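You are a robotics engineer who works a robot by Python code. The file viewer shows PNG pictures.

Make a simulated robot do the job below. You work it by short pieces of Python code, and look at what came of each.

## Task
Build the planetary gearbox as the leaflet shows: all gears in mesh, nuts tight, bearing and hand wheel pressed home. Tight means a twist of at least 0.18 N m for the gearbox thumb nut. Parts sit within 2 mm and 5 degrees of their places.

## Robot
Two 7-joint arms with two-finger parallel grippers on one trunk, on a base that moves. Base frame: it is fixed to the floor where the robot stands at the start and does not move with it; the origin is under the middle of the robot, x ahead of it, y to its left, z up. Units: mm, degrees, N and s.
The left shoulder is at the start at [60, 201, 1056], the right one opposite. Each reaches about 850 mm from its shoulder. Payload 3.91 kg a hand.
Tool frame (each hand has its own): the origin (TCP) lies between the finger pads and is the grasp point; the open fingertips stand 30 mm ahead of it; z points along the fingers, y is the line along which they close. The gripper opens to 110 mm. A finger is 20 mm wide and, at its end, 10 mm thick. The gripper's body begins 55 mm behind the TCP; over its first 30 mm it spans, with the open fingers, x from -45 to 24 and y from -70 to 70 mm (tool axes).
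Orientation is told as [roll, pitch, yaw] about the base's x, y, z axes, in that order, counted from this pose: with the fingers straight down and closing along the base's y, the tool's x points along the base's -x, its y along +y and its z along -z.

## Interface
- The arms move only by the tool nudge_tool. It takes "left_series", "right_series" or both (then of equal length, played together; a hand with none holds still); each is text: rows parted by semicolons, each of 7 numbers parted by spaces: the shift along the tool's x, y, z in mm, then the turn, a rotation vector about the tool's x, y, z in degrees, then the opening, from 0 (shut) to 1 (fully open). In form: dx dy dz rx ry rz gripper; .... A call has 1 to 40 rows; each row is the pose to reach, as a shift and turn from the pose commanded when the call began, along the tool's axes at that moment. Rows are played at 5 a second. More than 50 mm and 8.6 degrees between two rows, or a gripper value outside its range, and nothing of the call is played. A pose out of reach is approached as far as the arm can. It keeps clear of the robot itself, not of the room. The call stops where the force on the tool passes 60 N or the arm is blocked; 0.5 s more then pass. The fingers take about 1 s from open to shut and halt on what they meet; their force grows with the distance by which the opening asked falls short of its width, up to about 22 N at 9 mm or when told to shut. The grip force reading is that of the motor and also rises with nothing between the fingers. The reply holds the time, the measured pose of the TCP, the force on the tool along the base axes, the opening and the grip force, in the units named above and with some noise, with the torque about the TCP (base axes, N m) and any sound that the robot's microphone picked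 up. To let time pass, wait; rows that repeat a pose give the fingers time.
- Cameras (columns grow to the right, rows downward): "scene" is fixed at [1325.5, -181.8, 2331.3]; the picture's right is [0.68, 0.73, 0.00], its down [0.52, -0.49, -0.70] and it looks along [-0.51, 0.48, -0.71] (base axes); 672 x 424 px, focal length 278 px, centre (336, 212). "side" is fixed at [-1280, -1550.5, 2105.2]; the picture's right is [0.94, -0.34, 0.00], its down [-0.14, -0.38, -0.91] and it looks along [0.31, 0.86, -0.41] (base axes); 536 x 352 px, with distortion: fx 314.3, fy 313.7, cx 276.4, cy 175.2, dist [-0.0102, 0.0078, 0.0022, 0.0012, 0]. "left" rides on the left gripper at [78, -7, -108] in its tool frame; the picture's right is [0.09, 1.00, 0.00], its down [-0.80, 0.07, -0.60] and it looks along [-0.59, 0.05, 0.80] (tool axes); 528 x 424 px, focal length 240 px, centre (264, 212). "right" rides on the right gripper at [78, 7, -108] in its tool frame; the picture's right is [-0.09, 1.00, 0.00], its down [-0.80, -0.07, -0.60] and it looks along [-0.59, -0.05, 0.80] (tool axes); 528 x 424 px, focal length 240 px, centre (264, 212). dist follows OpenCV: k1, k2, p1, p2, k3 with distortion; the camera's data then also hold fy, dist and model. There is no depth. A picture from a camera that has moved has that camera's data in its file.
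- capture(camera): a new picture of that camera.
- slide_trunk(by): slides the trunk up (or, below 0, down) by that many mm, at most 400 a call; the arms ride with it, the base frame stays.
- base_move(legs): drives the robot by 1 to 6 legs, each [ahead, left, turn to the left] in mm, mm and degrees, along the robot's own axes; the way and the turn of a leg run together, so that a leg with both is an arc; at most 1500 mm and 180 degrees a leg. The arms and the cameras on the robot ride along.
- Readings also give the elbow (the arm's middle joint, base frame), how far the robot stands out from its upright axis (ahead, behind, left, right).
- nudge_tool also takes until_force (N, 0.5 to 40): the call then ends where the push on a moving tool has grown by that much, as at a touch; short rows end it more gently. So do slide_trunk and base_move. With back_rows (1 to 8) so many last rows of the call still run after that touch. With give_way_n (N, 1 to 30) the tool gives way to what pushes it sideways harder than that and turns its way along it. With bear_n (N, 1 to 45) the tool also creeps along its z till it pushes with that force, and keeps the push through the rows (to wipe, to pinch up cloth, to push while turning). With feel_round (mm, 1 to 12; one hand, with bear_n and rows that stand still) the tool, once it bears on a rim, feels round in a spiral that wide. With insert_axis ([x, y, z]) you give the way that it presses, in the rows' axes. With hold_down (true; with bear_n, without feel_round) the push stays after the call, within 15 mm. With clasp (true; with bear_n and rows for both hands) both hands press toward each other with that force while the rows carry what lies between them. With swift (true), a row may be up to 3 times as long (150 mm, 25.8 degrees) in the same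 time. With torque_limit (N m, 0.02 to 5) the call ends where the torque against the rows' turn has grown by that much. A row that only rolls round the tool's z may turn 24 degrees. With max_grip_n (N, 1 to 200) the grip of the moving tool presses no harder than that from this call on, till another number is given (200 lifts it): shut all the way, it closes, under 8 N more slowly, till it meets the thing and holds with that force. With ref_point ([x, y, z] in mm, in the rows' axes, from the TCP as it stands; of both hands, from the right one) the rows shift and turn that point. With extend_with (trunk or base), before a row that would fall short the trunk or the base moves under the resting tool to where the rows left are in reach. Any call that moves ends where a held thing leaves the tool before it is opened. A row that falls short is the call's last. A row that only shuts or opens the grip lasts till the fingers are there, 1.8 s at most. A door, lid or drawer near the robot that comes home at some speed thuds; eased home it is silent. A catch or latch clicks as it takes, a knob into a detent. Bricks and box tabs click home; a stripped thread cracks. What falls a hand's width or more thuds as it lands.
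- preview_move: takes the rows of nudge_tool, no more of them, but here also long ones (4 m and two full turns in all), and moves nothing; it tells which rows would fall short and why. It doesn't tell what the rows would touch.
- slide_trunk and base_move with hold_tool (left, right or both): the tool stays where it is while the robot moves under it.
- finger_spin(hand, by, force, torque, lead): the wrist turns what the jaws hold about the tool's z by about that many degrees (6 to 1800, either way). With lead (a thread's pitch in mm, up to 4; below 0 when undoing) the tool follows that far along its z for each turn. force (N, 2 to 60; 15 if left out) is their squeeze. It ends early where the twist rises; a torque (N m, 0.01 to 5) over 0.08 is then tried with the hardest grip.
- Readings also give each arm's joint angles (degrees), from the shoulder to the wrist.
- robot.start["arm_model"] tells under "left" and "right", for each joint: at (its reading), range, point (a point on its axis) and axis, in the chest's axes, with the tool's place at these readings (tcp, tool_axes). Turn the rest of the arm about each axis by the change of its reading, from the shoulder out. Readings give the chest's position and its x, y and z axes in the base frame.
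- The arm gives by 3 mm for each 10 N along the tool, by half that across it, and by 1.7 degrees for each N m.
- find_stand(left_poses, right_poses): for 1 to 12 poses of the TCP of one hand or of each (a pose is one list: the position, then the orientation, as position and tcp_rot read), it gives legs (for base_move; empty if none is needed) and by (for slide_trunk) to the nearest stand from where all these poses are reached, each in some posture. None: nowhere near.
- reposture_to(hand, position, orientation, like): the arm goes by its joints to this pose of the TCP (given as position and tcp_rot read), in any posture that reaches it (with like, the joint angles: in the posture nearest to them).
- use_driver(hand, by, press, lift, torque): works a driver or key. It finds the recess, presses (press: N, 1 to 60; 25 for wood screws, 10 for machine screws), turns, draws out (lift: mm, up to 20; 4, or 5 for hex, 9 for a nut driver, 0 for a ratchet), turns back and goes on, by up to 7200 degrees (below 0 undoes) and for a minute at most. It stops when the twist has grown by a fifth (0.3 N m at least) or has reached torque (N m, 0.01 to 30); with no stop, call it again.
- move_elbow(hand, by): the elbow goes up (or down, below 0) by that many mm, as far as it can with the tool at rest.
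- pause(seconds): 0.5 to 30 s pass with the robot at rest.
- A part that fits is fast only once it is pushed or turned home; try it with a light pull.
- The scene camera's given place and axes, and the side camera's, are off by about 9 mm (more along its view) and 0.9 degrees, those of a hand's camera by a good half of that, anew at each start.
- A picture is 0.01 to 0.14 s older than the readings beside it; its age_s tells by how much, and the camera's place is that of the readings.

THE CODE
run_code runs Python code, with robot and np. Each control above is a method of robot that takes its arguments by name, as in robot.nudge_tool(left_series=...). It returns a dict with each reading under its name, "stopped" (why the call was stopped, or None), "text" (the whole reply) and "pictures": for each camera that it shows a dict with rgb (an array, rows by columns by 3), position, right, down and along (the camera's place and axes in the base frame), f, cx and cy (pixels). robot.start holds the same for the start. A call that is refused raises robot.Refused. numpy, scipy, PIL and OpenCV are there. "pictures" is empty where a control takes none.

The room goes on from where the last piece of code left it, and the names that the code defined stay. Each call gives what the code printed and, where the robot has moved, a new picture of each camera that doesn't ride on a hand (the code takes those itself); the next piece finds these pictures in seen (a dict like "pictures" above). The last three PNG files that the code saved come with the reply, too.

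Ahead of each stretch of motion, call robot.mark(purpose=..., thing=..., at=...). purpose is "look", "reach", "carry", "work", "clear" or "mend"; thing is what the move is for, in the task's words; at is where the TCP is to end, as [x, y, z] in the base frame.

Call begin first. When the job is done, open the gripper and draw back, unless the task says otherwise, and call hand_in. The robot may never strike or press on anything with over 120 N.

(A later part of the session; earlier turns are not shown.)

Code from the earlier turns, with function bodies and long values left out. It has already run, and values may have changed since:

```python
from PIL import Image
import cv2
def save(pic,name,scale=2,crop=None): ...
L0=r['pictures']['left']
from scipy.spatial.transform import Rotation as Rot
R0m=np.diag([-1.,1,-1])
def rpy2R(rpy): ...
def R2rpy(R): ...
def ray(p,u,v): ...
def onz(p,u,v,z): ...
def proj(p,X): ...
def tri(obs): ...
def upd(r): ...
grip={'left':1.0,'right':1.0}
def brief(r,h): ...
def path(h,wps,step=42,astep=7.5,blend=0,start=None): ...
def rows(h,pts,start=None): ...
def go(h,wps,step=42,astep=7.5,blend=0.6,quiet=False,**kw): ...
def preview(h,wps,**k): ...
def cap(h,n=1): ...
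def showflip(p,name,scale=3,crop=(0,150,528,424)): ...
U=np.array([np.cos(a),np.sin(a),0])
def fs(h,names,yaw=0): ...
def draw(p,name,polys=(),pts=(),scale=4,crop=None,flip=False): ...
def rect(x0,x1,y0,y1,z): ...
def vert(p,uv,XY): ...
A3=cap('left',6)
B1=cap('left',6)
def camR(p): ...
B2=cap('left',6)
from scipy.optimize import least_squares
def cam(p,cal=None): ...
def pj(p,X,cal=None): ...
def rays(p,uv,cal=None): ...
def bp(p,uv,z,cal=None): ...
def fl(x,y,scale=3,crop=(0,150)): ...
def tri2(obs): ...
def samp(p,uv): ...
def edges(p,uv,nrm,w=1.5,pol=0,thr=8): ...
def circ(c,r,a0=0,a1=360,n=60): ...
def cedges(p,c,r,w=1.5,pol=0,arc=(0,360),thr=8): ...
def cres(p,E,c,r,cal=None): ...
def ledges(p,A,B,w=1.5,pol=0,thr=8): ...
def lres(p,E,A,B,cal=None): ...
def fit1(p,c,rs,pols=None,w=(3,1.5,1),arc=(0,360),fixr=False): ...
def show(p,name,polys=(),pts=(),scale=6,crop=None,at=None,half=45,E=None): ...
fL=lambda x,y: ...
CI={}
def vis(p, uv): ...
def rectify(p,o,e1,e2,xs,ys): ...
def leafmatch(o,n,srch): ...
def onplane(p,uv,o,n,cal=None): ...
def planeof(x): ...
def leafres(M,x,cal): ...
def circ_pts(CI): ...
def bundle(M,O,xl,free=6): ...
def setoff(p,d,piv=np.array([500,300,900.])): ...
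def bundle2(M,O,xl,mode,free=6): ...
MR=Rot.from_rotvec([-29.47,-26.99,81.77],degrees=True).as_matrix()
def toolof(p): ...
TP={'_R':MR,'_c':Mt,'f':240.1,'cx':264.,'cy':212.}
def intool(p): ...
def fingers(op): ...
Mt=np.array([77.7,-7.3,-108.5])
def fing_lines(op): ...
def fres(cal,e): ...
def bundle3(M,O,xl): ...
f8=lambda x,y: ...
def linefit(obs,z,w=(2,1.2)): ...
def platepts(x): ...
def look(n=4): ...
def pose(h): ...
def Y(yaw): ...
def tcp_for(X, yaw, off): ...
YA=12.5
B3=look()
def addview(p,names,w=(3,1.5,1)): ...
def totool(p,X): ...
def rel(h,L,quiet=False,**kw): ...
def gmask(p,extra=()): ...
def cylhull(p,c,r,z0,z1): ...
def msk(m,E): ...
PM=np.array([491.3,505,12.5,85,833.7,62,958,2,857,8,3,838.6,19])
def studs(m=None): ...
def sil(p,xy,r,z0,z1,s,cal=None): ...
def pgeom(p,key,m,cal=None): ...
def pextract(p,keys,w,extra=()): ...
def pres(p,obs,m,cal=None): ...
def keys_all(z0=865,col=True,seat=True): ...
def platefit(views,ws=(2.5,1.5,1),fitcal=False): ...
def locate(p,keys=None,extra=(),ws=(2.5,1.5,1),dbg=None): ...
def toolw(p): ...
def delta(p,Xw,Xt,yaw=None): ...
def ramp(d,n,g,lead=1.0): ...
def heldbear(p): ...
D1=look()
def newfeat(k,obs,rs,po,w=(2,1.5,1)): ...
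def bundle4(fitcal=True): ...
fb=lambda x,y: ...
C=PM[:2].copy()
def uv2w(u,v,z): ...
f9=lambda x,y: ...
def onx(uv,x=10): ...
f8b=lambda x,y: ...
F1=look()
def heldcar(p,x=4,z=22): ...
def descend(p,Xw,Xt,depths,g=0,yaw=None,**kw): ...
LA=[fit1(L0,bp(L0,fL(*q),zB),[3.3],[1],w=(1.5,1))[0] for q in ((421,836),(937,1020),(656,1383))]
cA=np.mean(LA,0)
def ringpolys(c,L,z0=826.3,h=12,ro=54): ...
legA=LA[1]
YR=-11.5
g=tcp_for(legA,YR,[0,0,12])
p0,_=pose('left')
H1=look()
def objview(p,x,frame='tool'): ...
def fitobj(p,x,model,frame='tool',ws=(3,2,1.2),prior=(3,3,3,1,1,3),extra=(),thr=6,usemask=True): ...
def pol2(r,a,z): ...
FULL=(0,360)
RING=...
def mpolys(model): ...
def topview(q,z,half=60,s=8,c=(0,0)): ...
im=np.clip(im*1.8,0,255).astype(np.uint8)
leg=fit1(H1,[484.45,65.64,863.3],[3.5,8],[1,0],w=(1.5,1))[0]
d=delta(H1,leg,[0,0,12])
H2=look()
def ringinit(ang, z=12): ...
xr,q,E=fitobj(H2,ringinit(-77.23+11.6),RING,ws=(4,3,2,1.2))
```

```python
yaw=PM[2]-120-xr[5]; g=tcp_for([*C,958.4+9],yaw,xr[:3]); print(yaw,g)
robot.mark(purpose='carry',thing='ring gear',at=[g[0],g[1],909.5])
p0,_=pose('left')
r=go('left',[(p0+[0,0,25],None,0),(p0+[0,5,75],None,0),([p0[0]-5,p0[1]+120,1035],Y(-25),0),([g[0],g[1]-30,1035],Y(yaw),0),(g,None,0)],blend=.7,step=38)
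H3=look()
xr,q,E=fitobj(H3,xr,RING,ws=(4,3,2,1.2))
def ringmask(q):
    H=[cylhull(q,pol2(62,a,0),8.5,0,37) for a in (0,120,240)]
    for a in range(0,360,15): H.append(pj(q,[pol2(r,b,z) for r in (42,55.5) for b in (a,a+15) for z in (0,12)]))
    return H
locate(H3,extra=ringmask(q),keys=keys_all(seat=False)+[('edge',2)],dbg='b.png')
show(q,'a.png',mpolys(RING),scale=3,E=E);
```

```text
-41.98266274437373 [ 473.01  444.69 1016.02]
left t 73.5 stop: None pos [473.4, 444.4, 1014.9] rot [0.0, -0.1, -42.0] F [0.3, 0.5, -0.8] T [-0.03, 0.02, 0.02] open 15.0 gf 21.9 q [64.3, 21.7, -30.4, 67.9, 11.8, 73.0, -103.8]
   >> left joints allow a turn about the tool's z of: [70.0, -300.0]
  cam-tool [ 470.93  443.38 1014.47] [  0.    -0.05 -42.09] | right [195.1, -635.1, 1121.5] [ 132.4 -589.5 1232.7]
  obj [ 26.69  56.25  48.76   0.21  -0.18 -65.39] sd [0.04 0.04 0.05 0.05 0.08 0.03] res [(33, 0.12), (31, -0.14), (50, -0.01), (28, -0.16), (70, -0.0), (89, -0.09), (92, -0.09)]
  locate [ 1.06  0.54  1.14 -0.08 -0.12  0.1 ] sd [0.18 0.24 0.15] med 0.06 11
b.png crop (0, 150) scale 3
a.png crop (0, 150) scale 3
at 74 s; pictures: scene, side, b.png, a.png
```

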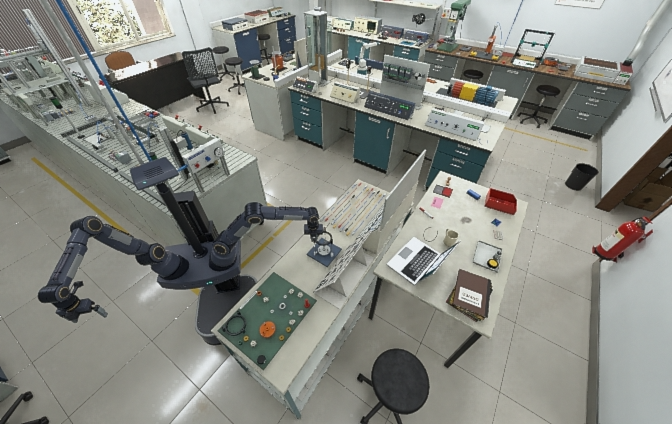

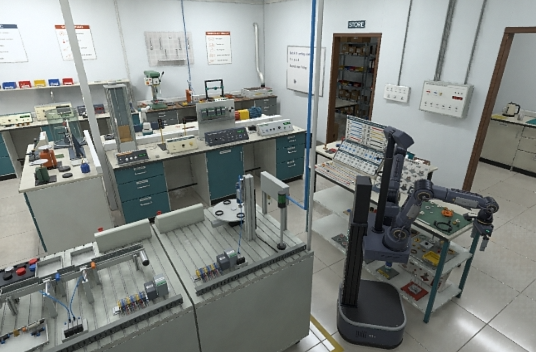

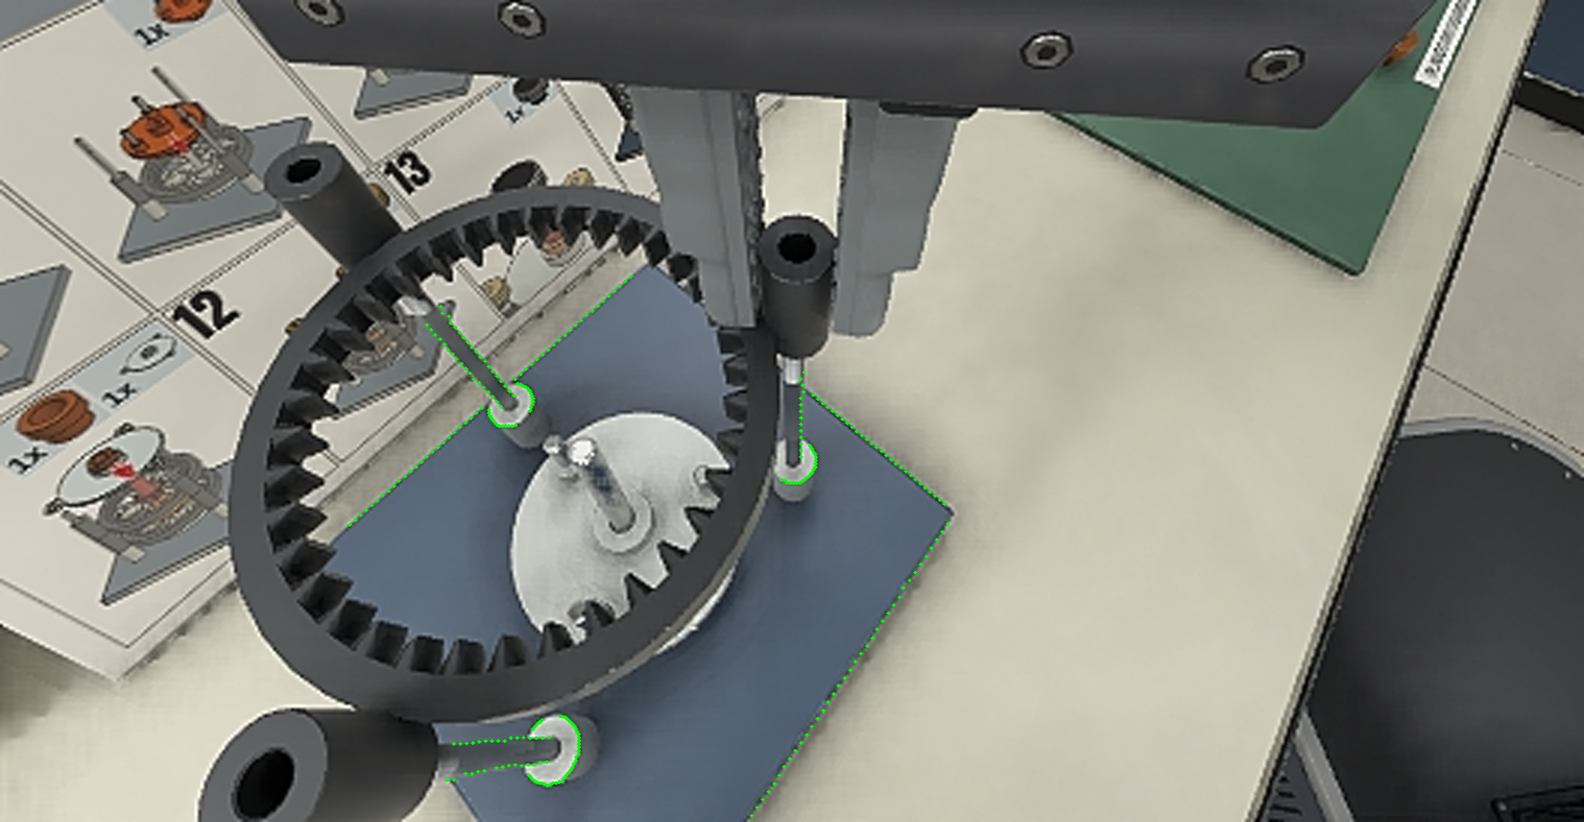

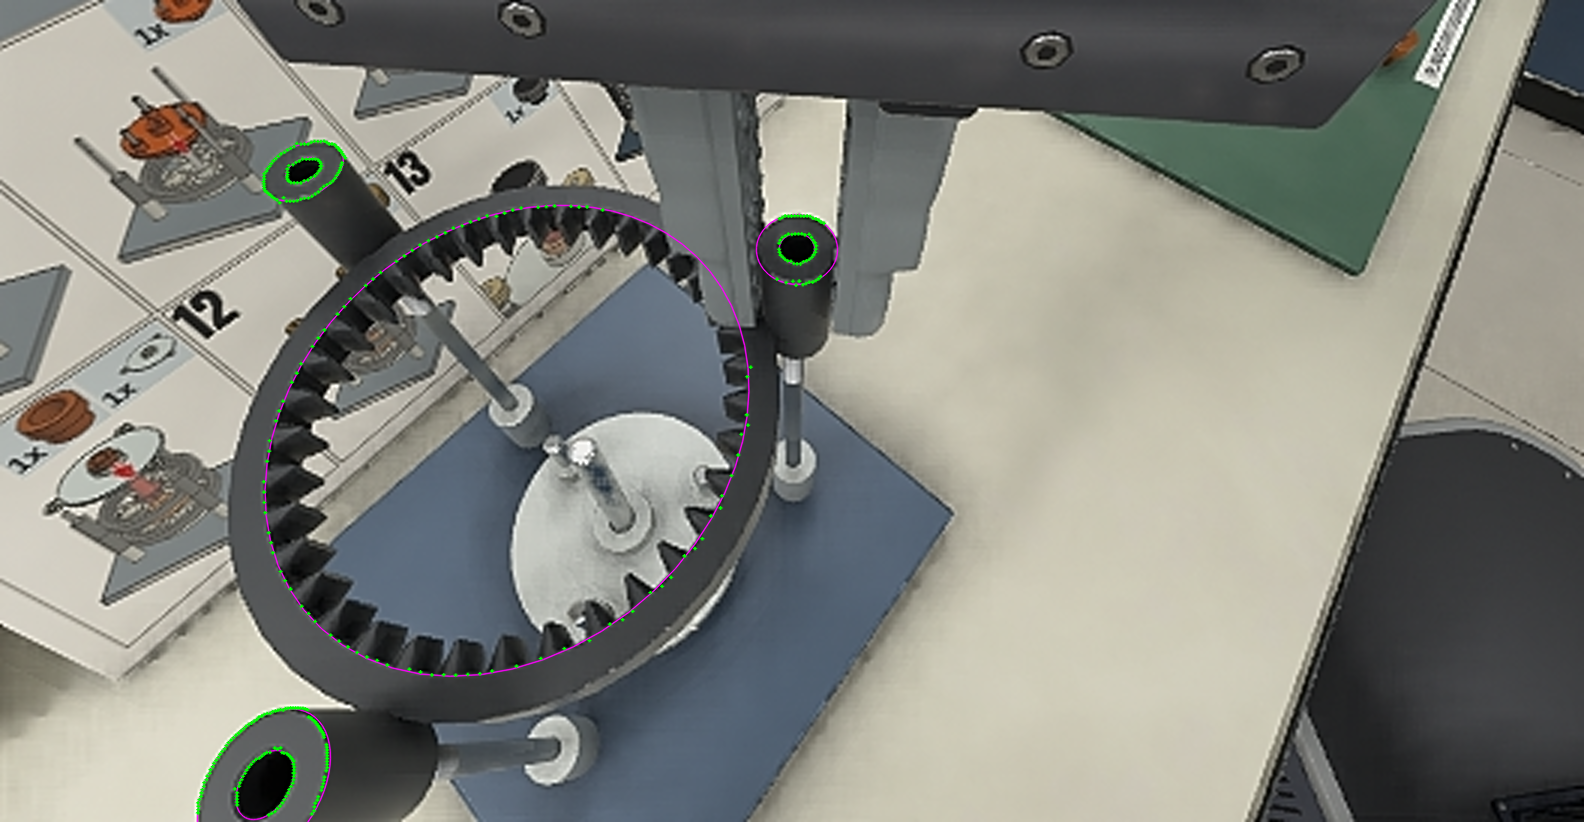

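```python
def objworld(p,x):
    t,R=toolw(p); return t+R@x[:3], R@R0m@Rot.from_euler('xyz',x[3:6],degrees=True).as_matrix()
def ringerr(p,x):
    o,Ro=objworld(p,x); S=studs()
    print('  ring at',o,Rot.from_matrix(Ro).as_euler('xyz',degrees=True),'legs off',[((o+Ro@pol2(62,a,0))[:2]-S[i]).round(2) for a,i in ((0,2),(120,0),(240,1))]); return o
o=ringerr(H3,xr); h=o[2]-860.8
r=descend(H3,C,xr[:3],[1.5,3.5,5.5,7,8.5,10,12,15]+list(np.arange(20,h-4,5))+[h-3,h-1,h+1,h+3,h+5],yaw=PM[2]-120-xr[5],until_force=6)
H4=look(); xr2,q,E=fitobj(H4,xr,RING)
locate(H4,extra=ringmask(q),keys=keys_all(900,col=False,seat=False)+[('edge',2)],dbg='b.png'); ringerr(H4,xr2);
```

```text
ring at [490.24 503.45 966.99] [   0.4    -0.24 -107.37] legs off [array([-0.44, -0.95]), array([-0.66, -0.77]), array([-0.7 , -1.06])]
  first [0.24 1.03 1.53 0.01 0.1  0.15 0.  ] last [  0.62   0.98 111.22   0.01   0.1    0.15   0.  ]
left t 80.1 stop: stopped in row 30 (left hand): the force on the tool changed by as much as was asked; the commanded pose now lies on the row's line, as far along as the tool got pos [473.1, 444.7, 909.0] rot [0.0, -0.1, -42.0] F [-1.2, -0.7, -1.1] T [-0.02, -0.01, -0.04] open 15.0 gf 21.4 q [67.4, 30.2, -27.6, 74.3, 15.7, 58.8, -106.7]
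   >> left joints allow a turn about the tool's z of: [80.0, -300.0]
   >> stopped in row 30 (left hand): the force on the tool changed by as much as was asked; the commanded pose now lies on the row's line, as far along as the tool got
  cam-tool [471.69 446.41 908.65] [  0.02  -0.03 -42.  ] | right [195.2, -635.1, 1121.5] [ 132.5 -589.5 1232.7]
  obj [ 26.39  56.5   48.85   0.07  -0.05 -65.48] sd [0.04 0.04 0.05 0.06 0.08 0.04] res [(10, 0.35), (30, -0.05), (43, 0.48), (22, -0.22), (58, -0.11), (70, -0.27), (93, -0.06)]
  locate [ 0.97 -1.06  0.93 -0.02 -0.02  0.03] sd [0.04 0.07 0.09] med 0.09 9
b.png crop (0, 150) scale 3
  ring at [490.95 504.99 860.75] [   0.13   -0.05 -107.45] legs off [array([0.19, 0.62]), array([0.07, 0.68]), array([0.08, 0.55])]
at 80 s; pictures: scene, side, b.png
```

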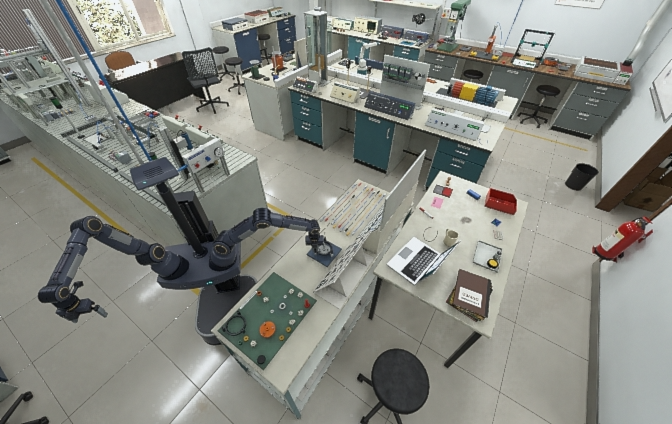

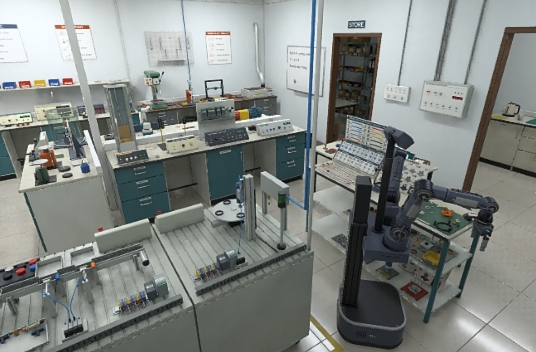

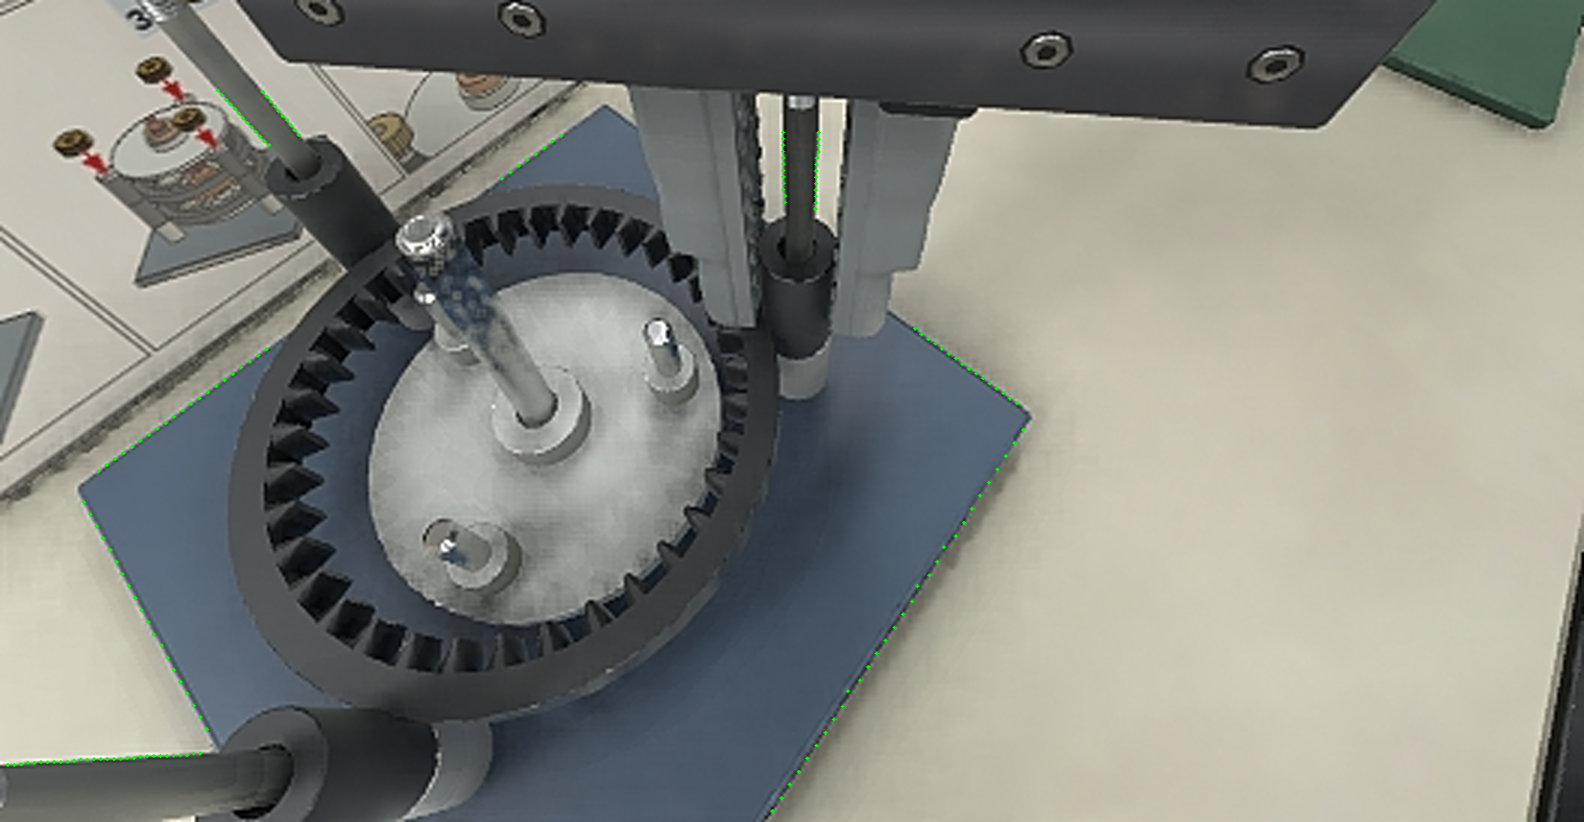

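```python
def carrier(z0):
    return [([0,0,z0+6],40,0,FULL),([0,0,z0+16],10,0,FULL)]+[(pol2(30,a,z0+15.7),6,0,FULL) for a in (0,120,240)]
xc,q,E=fitobj(H4,[*C,845.2,0,0,12.5],carrier(0),'world',prior=(1,1,1,.3,.3,3),extra=ringmask(objview(H4,xr2))+[cylhull(H4,C,4.5,861,932)])
show(q,'a.png',mpolys(carrier(0))+[circ(pol2(30,a,34),2) for a in (0,120,240)],crop=(110,230,250,370),scale=7,E=E)
addview(H1,[]); 
P1=CI['pl1']['c']; pl=[circ(P1,8),circ(P1-[0,0,10],8),circ(P1-[0,0,10],11.9),circ(P1-[0,0,13],17.5),circ(P1-[0,0,20],11.9)]
show(F1,'b.png',pl,at=P1-[0,0,10],half=35,scale=14)
def wview(p): samp(p,np.zeros((1,2))); return p
def toothphase(p,c,z,rr=(13.5,16.5),n=12,col='white',m=None,arc=None):
    a=np.radians(np.arange(0,360,1.)); r=np.linspace(*rr,7)
    X=np.stack([c[0]+r[:,None]*np.cos(a),c[1]+r[:,None]*np.sin(a),np.full((7,360),z)],-1); uv=pj(p,X); I=samp(p,uv)
    if col=='white': f=np.clip(((I[...,0]+3)/(I[...,1]+3)-.8)/.2,0,1)
    elif col=='red': f=np.clip(((I[...,0]+3)/(I[...,1]+3)-1)/1.,0,1)
    else: f=I.mean(-1)/I.mean()
    w=np.ones(360)
    if m is not None:
        i=np.clip((uv*2).astype(int),0,[1055,847]); w=(m[i[...,1],i[...,0]]>0).all(0)*1.
    if arc is not None: w=w*(((np.degrees(a)-arc[0])%360)<(arc[1]-arc[0]))
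    f=f.mean(0); A=np.stack([np.cos(n*a),np.sin(n*a),np.ones(360),np.cos(a),np.sin(a)],1)*w[:,None]; s=np.linalg.lstsq(A,f*w,rcond=1e-2)[0]
    return round(float(np.degrees(np.arctan2(s[1],s[0]))/n%(360/n)),1),round(float(np.hypot(*s[:2])),2)
for k,ps in dict(pl1=(F1,D1,L0),pl3=(B1,A3),pl4=(B1,B2,D1),pl5=(B1,B2,B3),pl6=(B1,)).items():
    print(k,[toothphase(p,CI[k]['c'],832) for p in ps])
P2=fit1(H1,bp(H1,fl(434,103),846.3),[3.1,8],[1,-1])[0]; print(P2,toothphase(H1,P2,832))
```

```text
obj [491.65 503.76 844.95  -0.03  -0.21  12.2 ] sd [0.1  0.04 0.16 0.11 0.12 0.09] res [(77, 0.1), (71, -0.01), (66, -0.01), (49, -0.18)]
a.png crop (110, 230) scale 7
b.png crop (127, 299) scale 14
pl1 [(23.6, 0.34), (24.9, 0.06), (23.4, 0.04)]
pl3 [(0.8, 0.25), (24.2, 0.01)]
pl4 [(17.5, 0.21), (18.8, 0.02), (11.5, 0.01)]
pl5 [(27.2, 0.2), (27.6, 0.05), (0.3, 0.01)]
pl6 [(18.8, 0.06)]
[575.47 169.27 846.3 ] (0.9, 0.01)
at 80 s; pictures: a.png, b.png
```

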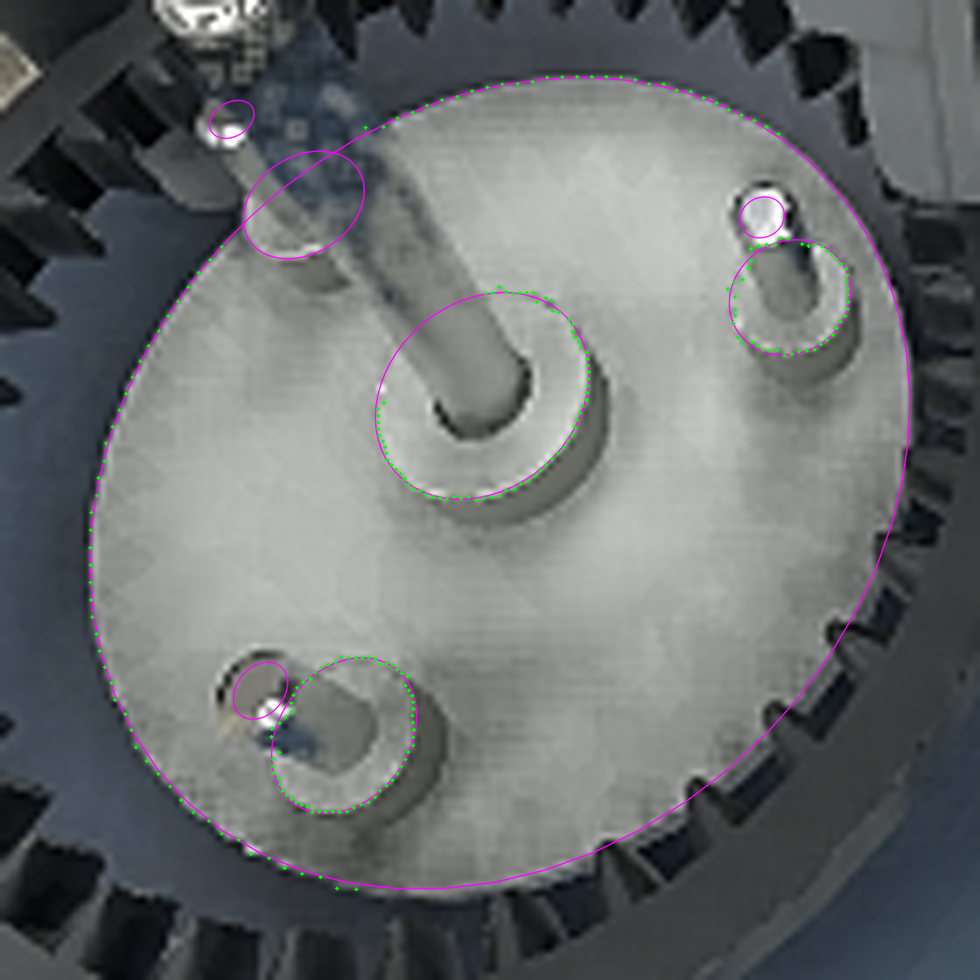

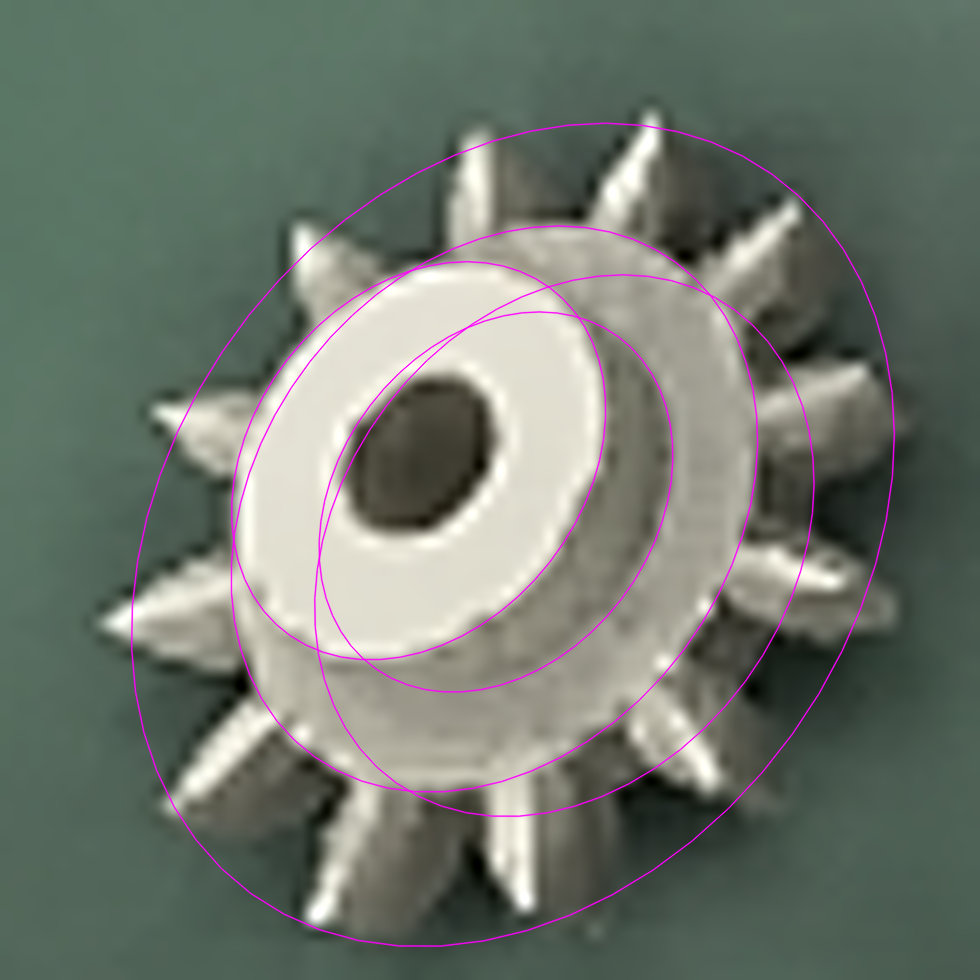

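```python
def gearimg(p,c,z,ph,half=22,s=10,n=12):
    im=topview(p,z,half,s,c[:2]).copy()
    for k in range(n):
        a=np.radians(ph+k*360/n); P=[(int((half+r*np.cos(a))*s),int((half-r*np.sin(a))*s)) for r in (18,21)]; cv2.line(im,P[0],P[1],(255,0,255),1)
    return im
ims=[]
for k,c,p in (('pl1',P1,F1),('pl2',P2,H1),('pl3',CI['pl3']['c'],B1),('pl4',CI['pl4']['c'],B1),('pl5',CI['pl5']['c'],B3),('pl6',CI['pl6']['c'],B1)):
    ph=toothphase(p,c,836,col='br'); print(k,ph); ims.append(gearimg(p,c,836,ph[0]))
Image.fromarray(np.vstack([np.hstack(ims[:3]),np.hstack(ims[3:])])).save('a.png')
print('shaft top',bp(H4,fl(423,229),931), bp(H3,fl(582,451),931),tri2([(H4,fl(423,229)),(H3,fl(582,451))]))
```

```text
pl1 (23.6, 0.54)
pl2 (2.9, 0.32)
pl3 (0.6, 0.54)
pl4 (17.5, 0.5)
pl5 (26.8, 0.26)
pl6 (18.0, 0.39)
shaft top [491.41 500.19 931.  ] [491.52 500.41 931.  ] [491.63 500.32 930.74]
at 80 s; pictures: a.png
```

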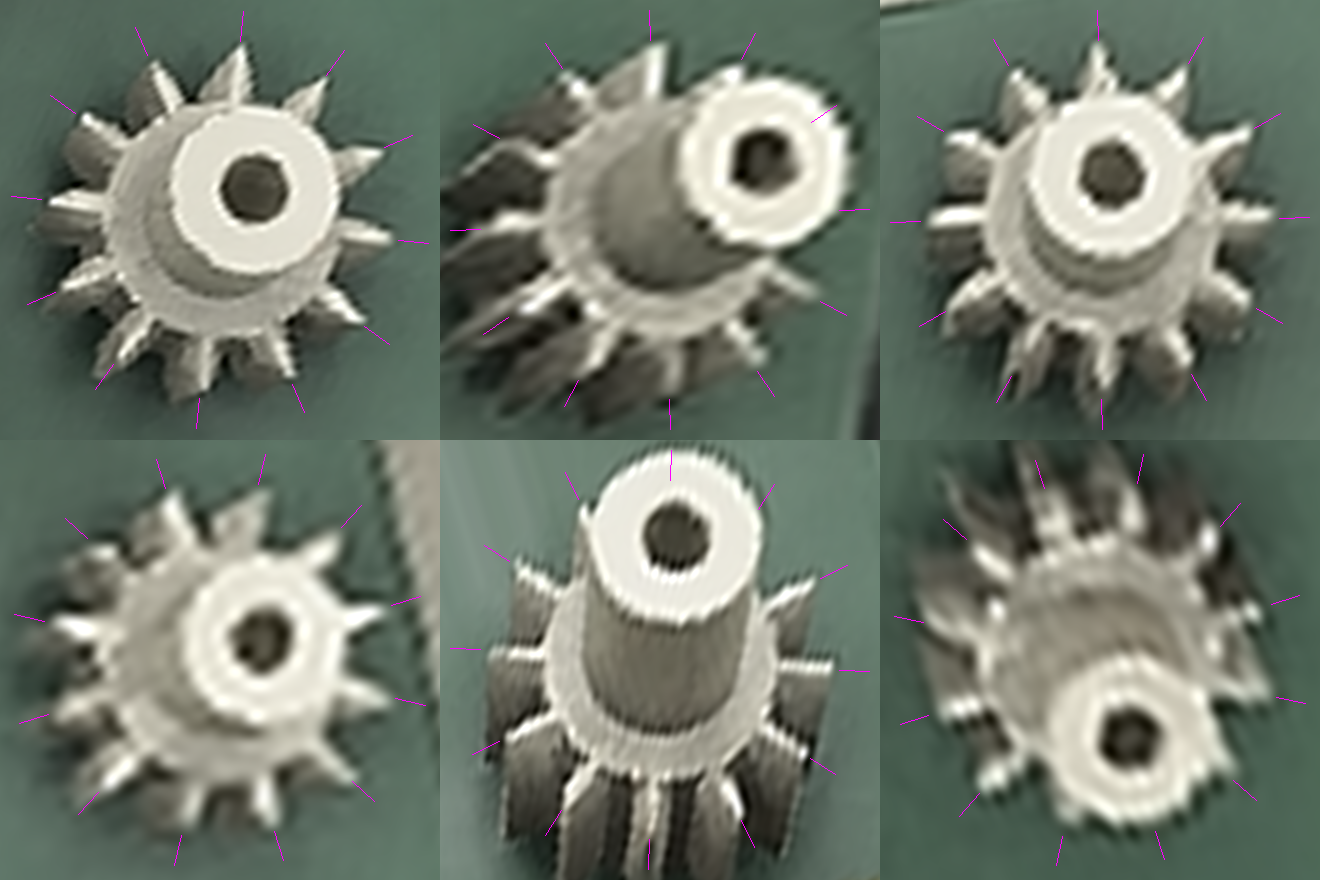

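```python
robot.mark(purpose='clear',thing='ring gear',at=[473,445,1000])
r=rel('left',[(0,0,0,0,.24)],quiet=True)
def to_mat(target,yaw,op,hover,first=None):
    p0,R_=pose('left'); y0=R2rpy(R_)[2]; t=np.array(target,float)
    W=[([p0[0],p0[1],max(p0[2],first or 1005)],Y(y0),grip['left'])]
    zc=max(1005,first or 0)
    W+=[(uv2w(min(0,(p0[:2]-C)@U[:2]),-140,zc),Y(y0+(yaw-y0)*.4),op),([t[0],t[1]+15,t[2]+hover+70],Y(yaw),op),(t+[0,0,hover+35],None,op),(t+[0,0,hover],None,op)]
    return go('left',W,blend=.6)
g=P2+[0,0,24]
robot.mark(purpose='reach',thing='planet gear',at=g.tolist())
r=to_mat(g,-4.2,.25,18)
I1=look()
def seeplanet(p,c):
    h=fit1(p,c,[3.15,7.95],[1,-1],w=(2.4,1.5,1)); m=gmask(p,[cylhull(p,h[0],8.3,c[2]-10,c[2])]); ph=toothphase(p,h[0],c[2]-10.3,col='br',m=m); print(' planet',h,'phase',ph); return h[0],ph[0]
c,ph=seeplanet(I1,P2); Image.fromarray(gearimg(I1,c,836,ph,30,12)).save('a.png'); print(totool(I1,c))
```

```text
left t 83.7 stop: None pos [573.5, 170.1, 887.4] rot [0.2, 0.2, -4.3] F [-1.1, -0.2, 0.1] T [0.01, -0.02, 0.0] open 27.1 gf 0.1 q [26.8, 25.2, -27.2, 98.5, -2.5, 43.2, -22.2]
   >> left joints allow a turn about the tool's z of: [170.0, -240.0]
  cam-tool [571.91 170.29 887.38] [ 0.25  0.19 -4.27] | right [194.9, -635.5, 1121.4] [ 132.1 -589.9 1232.5]
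 planet (array([575.7 , 170.78, 846.3 ]), array([3.23, 7.99]), 0.17962281170172756) phase (2.8, 0.35)
[-3.88  0.6  41.07]
at 84 s; pictures: scene, side, a.png
```

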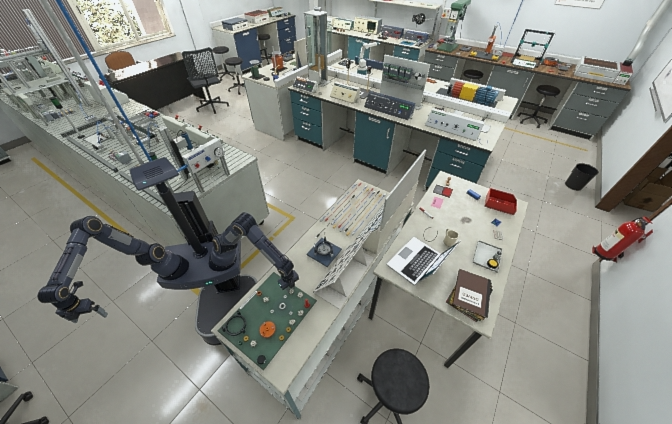

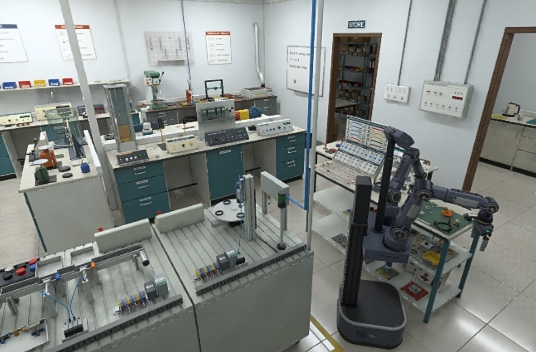

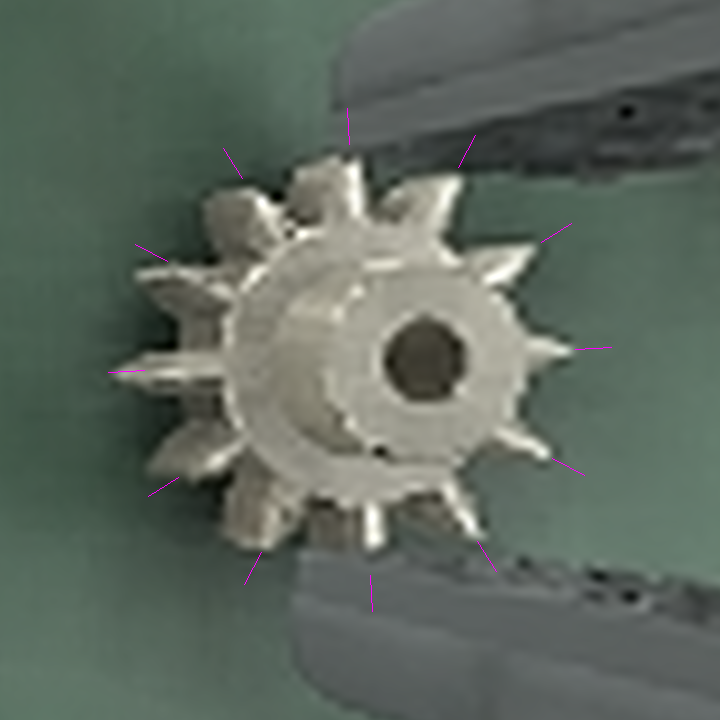

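```python
def grasp(p,Xw,Xt,op,yaw=None,n=3,**kw):
    d=delta(p,Xw,Xt,yaw); print('  d',d)
    return rel('left',ramp(d,n,op,.4)+[(*d,op-.03),(*d,0)],**kw)
PLAN=[([0,0,20],3.2,1,FULL),([0,0,20],7.95,0,FULL),([0,0,10],11.6,0,(140,220))]
def heldplanet(p,x0=(0,0,43.5),name=None):
    x,q,E=fitobj(p,[*x0,0,0,0],PLAN[:2],prior=(2,1,.3,.2,.2,.01),ws=(2.4,1.5,1))
    m=gmask(p,[cylhull(q,[0,0],8.3,10,20)]); ph=toothphase(q,[0,0],9.7,col='br',m=m); print('  phase in hand',ph)
    if name: Image.fromarray(np.hstack([gearimg(q,np.zeros(2),9.7,ph[0],30,12),cv2.resize(show(q,None,mpolys(PLAN),at=[0,0,12],half=45,scale=8),(720,720))])).save(name)
    return x,ph[0]
r=grasp(I1,c,[0,0,23.7],.24)
I2=look(); xp,php=heldplanet(I2,name='a.png')
```

```text
d [-3.8   0.7  17.37  0.25 -0.19 -0.  ]
left t 85.3 stop: None pos [578.2, 170.2, 871.2] rot [-0.2, -0.1, -4.2] F [-0.3, 0.1, 0.8] T [0.02, 0.02, 0.01] open 14.7 gf 21.9 q [28.6, 27.8, -26.1, 97.8, -0.9, 41.1, -23.4]
   >> left joints allow a turn about the tool's z of: [180.0, -240.0]
  cam-tool [577.46 169.9  871.2 ] [-0.13 -0.08 -4.23] | right [194.9, -635.6, 1121.4] [ 132.2 -590.  1232.5]
  obj [-1.47  0.19 47.54 -0.   -0.02 -0.  ] sd [0.44 0.1  0.73 0.2  0.2  0.01] res [(29, 0.12), (28, -0.01)]
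  phase in hand (5.1, 0.42)
at 85 s; pictures: scene, side, a.png
```

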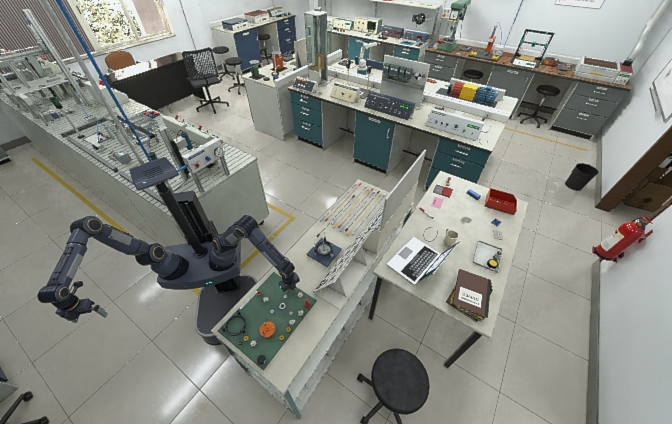

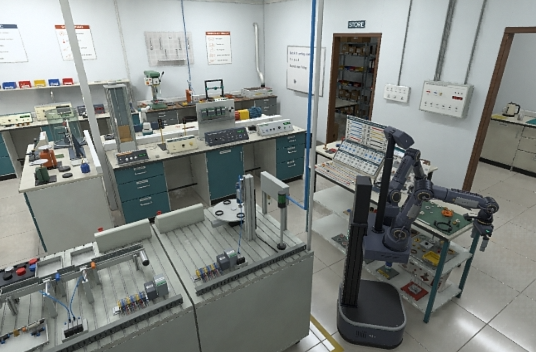

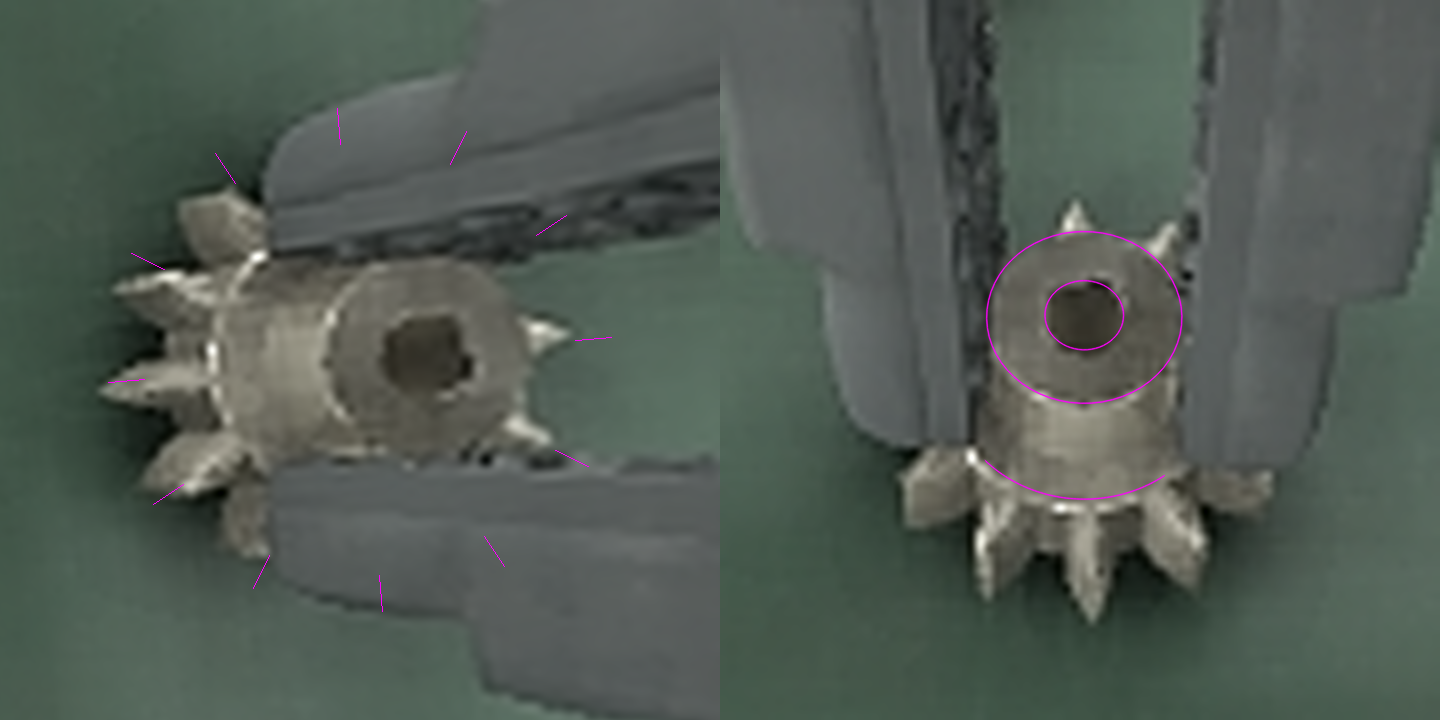

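```python
def heldplanet(p,zb,name=None):
    q=objview(p,np.array([0,0,zb,0,0,0.])); m=gmask(p); c=np.array([0,0,20.])
    for w in (2.4,1.5,1):
        Es=[msk(m,cedges(q,c,r,w,po,thr=5)) for r,po in ((3.2,1),(7.95,0))]
        s=least_squares(lambda v:np.concatenate([cres(q,E,np.array([v[0],v[1],20]),r) for E,r in zip(Es,v[2:])]+[(v[2:]-[3.2,7.95])*1]),[*c[:2],3.2,7.95],loss='soft_l1',f_scale=.3); c[:2]=s.x[:2]
    x=np.array([-c[0],c[1],zb,0,0,0]); q=objview(p,x)
    m=gmask(p,[cylhull(q,[0,0],8.3,10,20)]); ph=toothphase(q,[0,0],9.7,col='br',m=m); print('  held',x[:3],s.x[2:],'phase in hand',ph)
    if name: Image.fromarray(np.hstack([gearimg(q,np.zeros(2),9.7,ph[0],30,12),cv2.resize(show(q,None,mpolys(PLAN),at=[0,0,12],half=45,scale=8),(720,720))])).save(name)
    return x,ph[0]
xp,_=heldplanet(I2,44.4); php=7.0
TR=12.55
def meshyaw(phi,php,near): 
    psi=3*TR-2*phi+15; y=psi-php; return y+30*round((near-y)/30)
def pinpos(xc,k,z=34): 
    Ro=Rot.from_euler('xyz',xc[3:],degrees=True).as_matrix(); return xc[:3]+Ro@pol2(30,120*k,z)
def ang(X): return np.degrees(np.arctan2(X[1]-C[1],X[0]-C[0]))
pin=pinpos(xc,0); yaw=meshyaw(ang(pin),php,-7.5); g=tcp_for(pin+[0,0,10],yaw,xp[:3]); print(pin,ang(pin),yaw,g)
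robot.mark(purpose='carry',thing='planet gear',at=[g[0],g[1],905.5])
def to_plate(g,yaw,zc=1018,lift=45,step=42):
    p0,R_=pose('left'); y0=R2rpy(R_)[2]; g=np.array(g,float)
    return go('left',[(p0+[0,0,lift],None,0),(np.array([*(p0[:2]*.6+g[:2]*.4),zc]),Y(y0*.55+yaw*.45),0),([g[0],g[1],zc],Y(yaw),0),(g,None,0)],blend=.6,step=step)
r=to_plate(g,yaw)
I3=look()
def ringworld(p,z=860.8): return objview(p,np.array([*C,z,0,0,TR]),'world')
def loc1(p,xp,dbg=None,zr=860.8):
    ex=[cylhull(TP,xp[:2],18,xp[2]-20,xp[2]),cylhull(p,C,8,861,932)]
    return locate(p,extra=ex+ringmask(ringworld(p))+(ringmask(ringworld(p,zr)) if zr>861 else []),keys=keys_all(zr+40,col=False,seat=False)+[('edge',2)],dbg=dbg),ex
_,ex=loc1(I3,xp,'b.png'); xp,_=heldplanet(I3,44.4)
xc,q,E=fitobj(I3,xc,carrier(0),'world',prior=(1,1,.3,.3,.3,3),extra=ringmask(ringworld(I3))+ex[:1])
show(q,'a.png',mpolys(carrier(0))+[circ(pol2(30,a,34),2) for a in (0,120,240)],crop=(170,200,360,370),scale=6,E=E);
```

```text
held [ 0.32  0.   44.4 ] [3.22 7.83] phase in hand (5.2, 0.46)
[520.85 510.09 879.06] 10.788319269964148 -5.926638539928291 [521.16 510.06 933.46]
left t 88.6 stop: None pos [521.2, 508.6, 931.8] rot [0.0, -0.3, -5.7] F [1.4, 0.0, -0.3] T [0.01, -0.04, 0.02] open 14.7 gf 22.0 q [73.6, 41.9, -26.8, 45.9, 18.9, 74.9, -68.0]
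   >> left joints allow a turn about the tool's z of: [110.0, -250.0]
  cam-tool [518.87 508.81 933.95] [ 0.2  -0.31 -5.74] | right [195.3, -634.9, 1121.6] [ 132.6 -589.2 1232.7]
  locate [ 1.17 -0.01 -1.01 -0.13  0.06 -0.01] sd [0.04 0.05 0.05] med 0.06 8
b.png crop (0, 150) scale 3
  held [ 0.36 -0.18 44.4 ] [3.2  7.88] phase in hand (1.4, 0.33)
  obj [491.17 503.72 845.2    0.42   0.27  12.33] sd [0.07 0.04 0.15 0.2  0.21 0.09] res [(121, 0.11), (78, -0.12), (57, -0.1), (45, 0.04)]
a.png crop (170, 200) scale 6
at 89 s; pictures: scene, side, b.png, a.png
```

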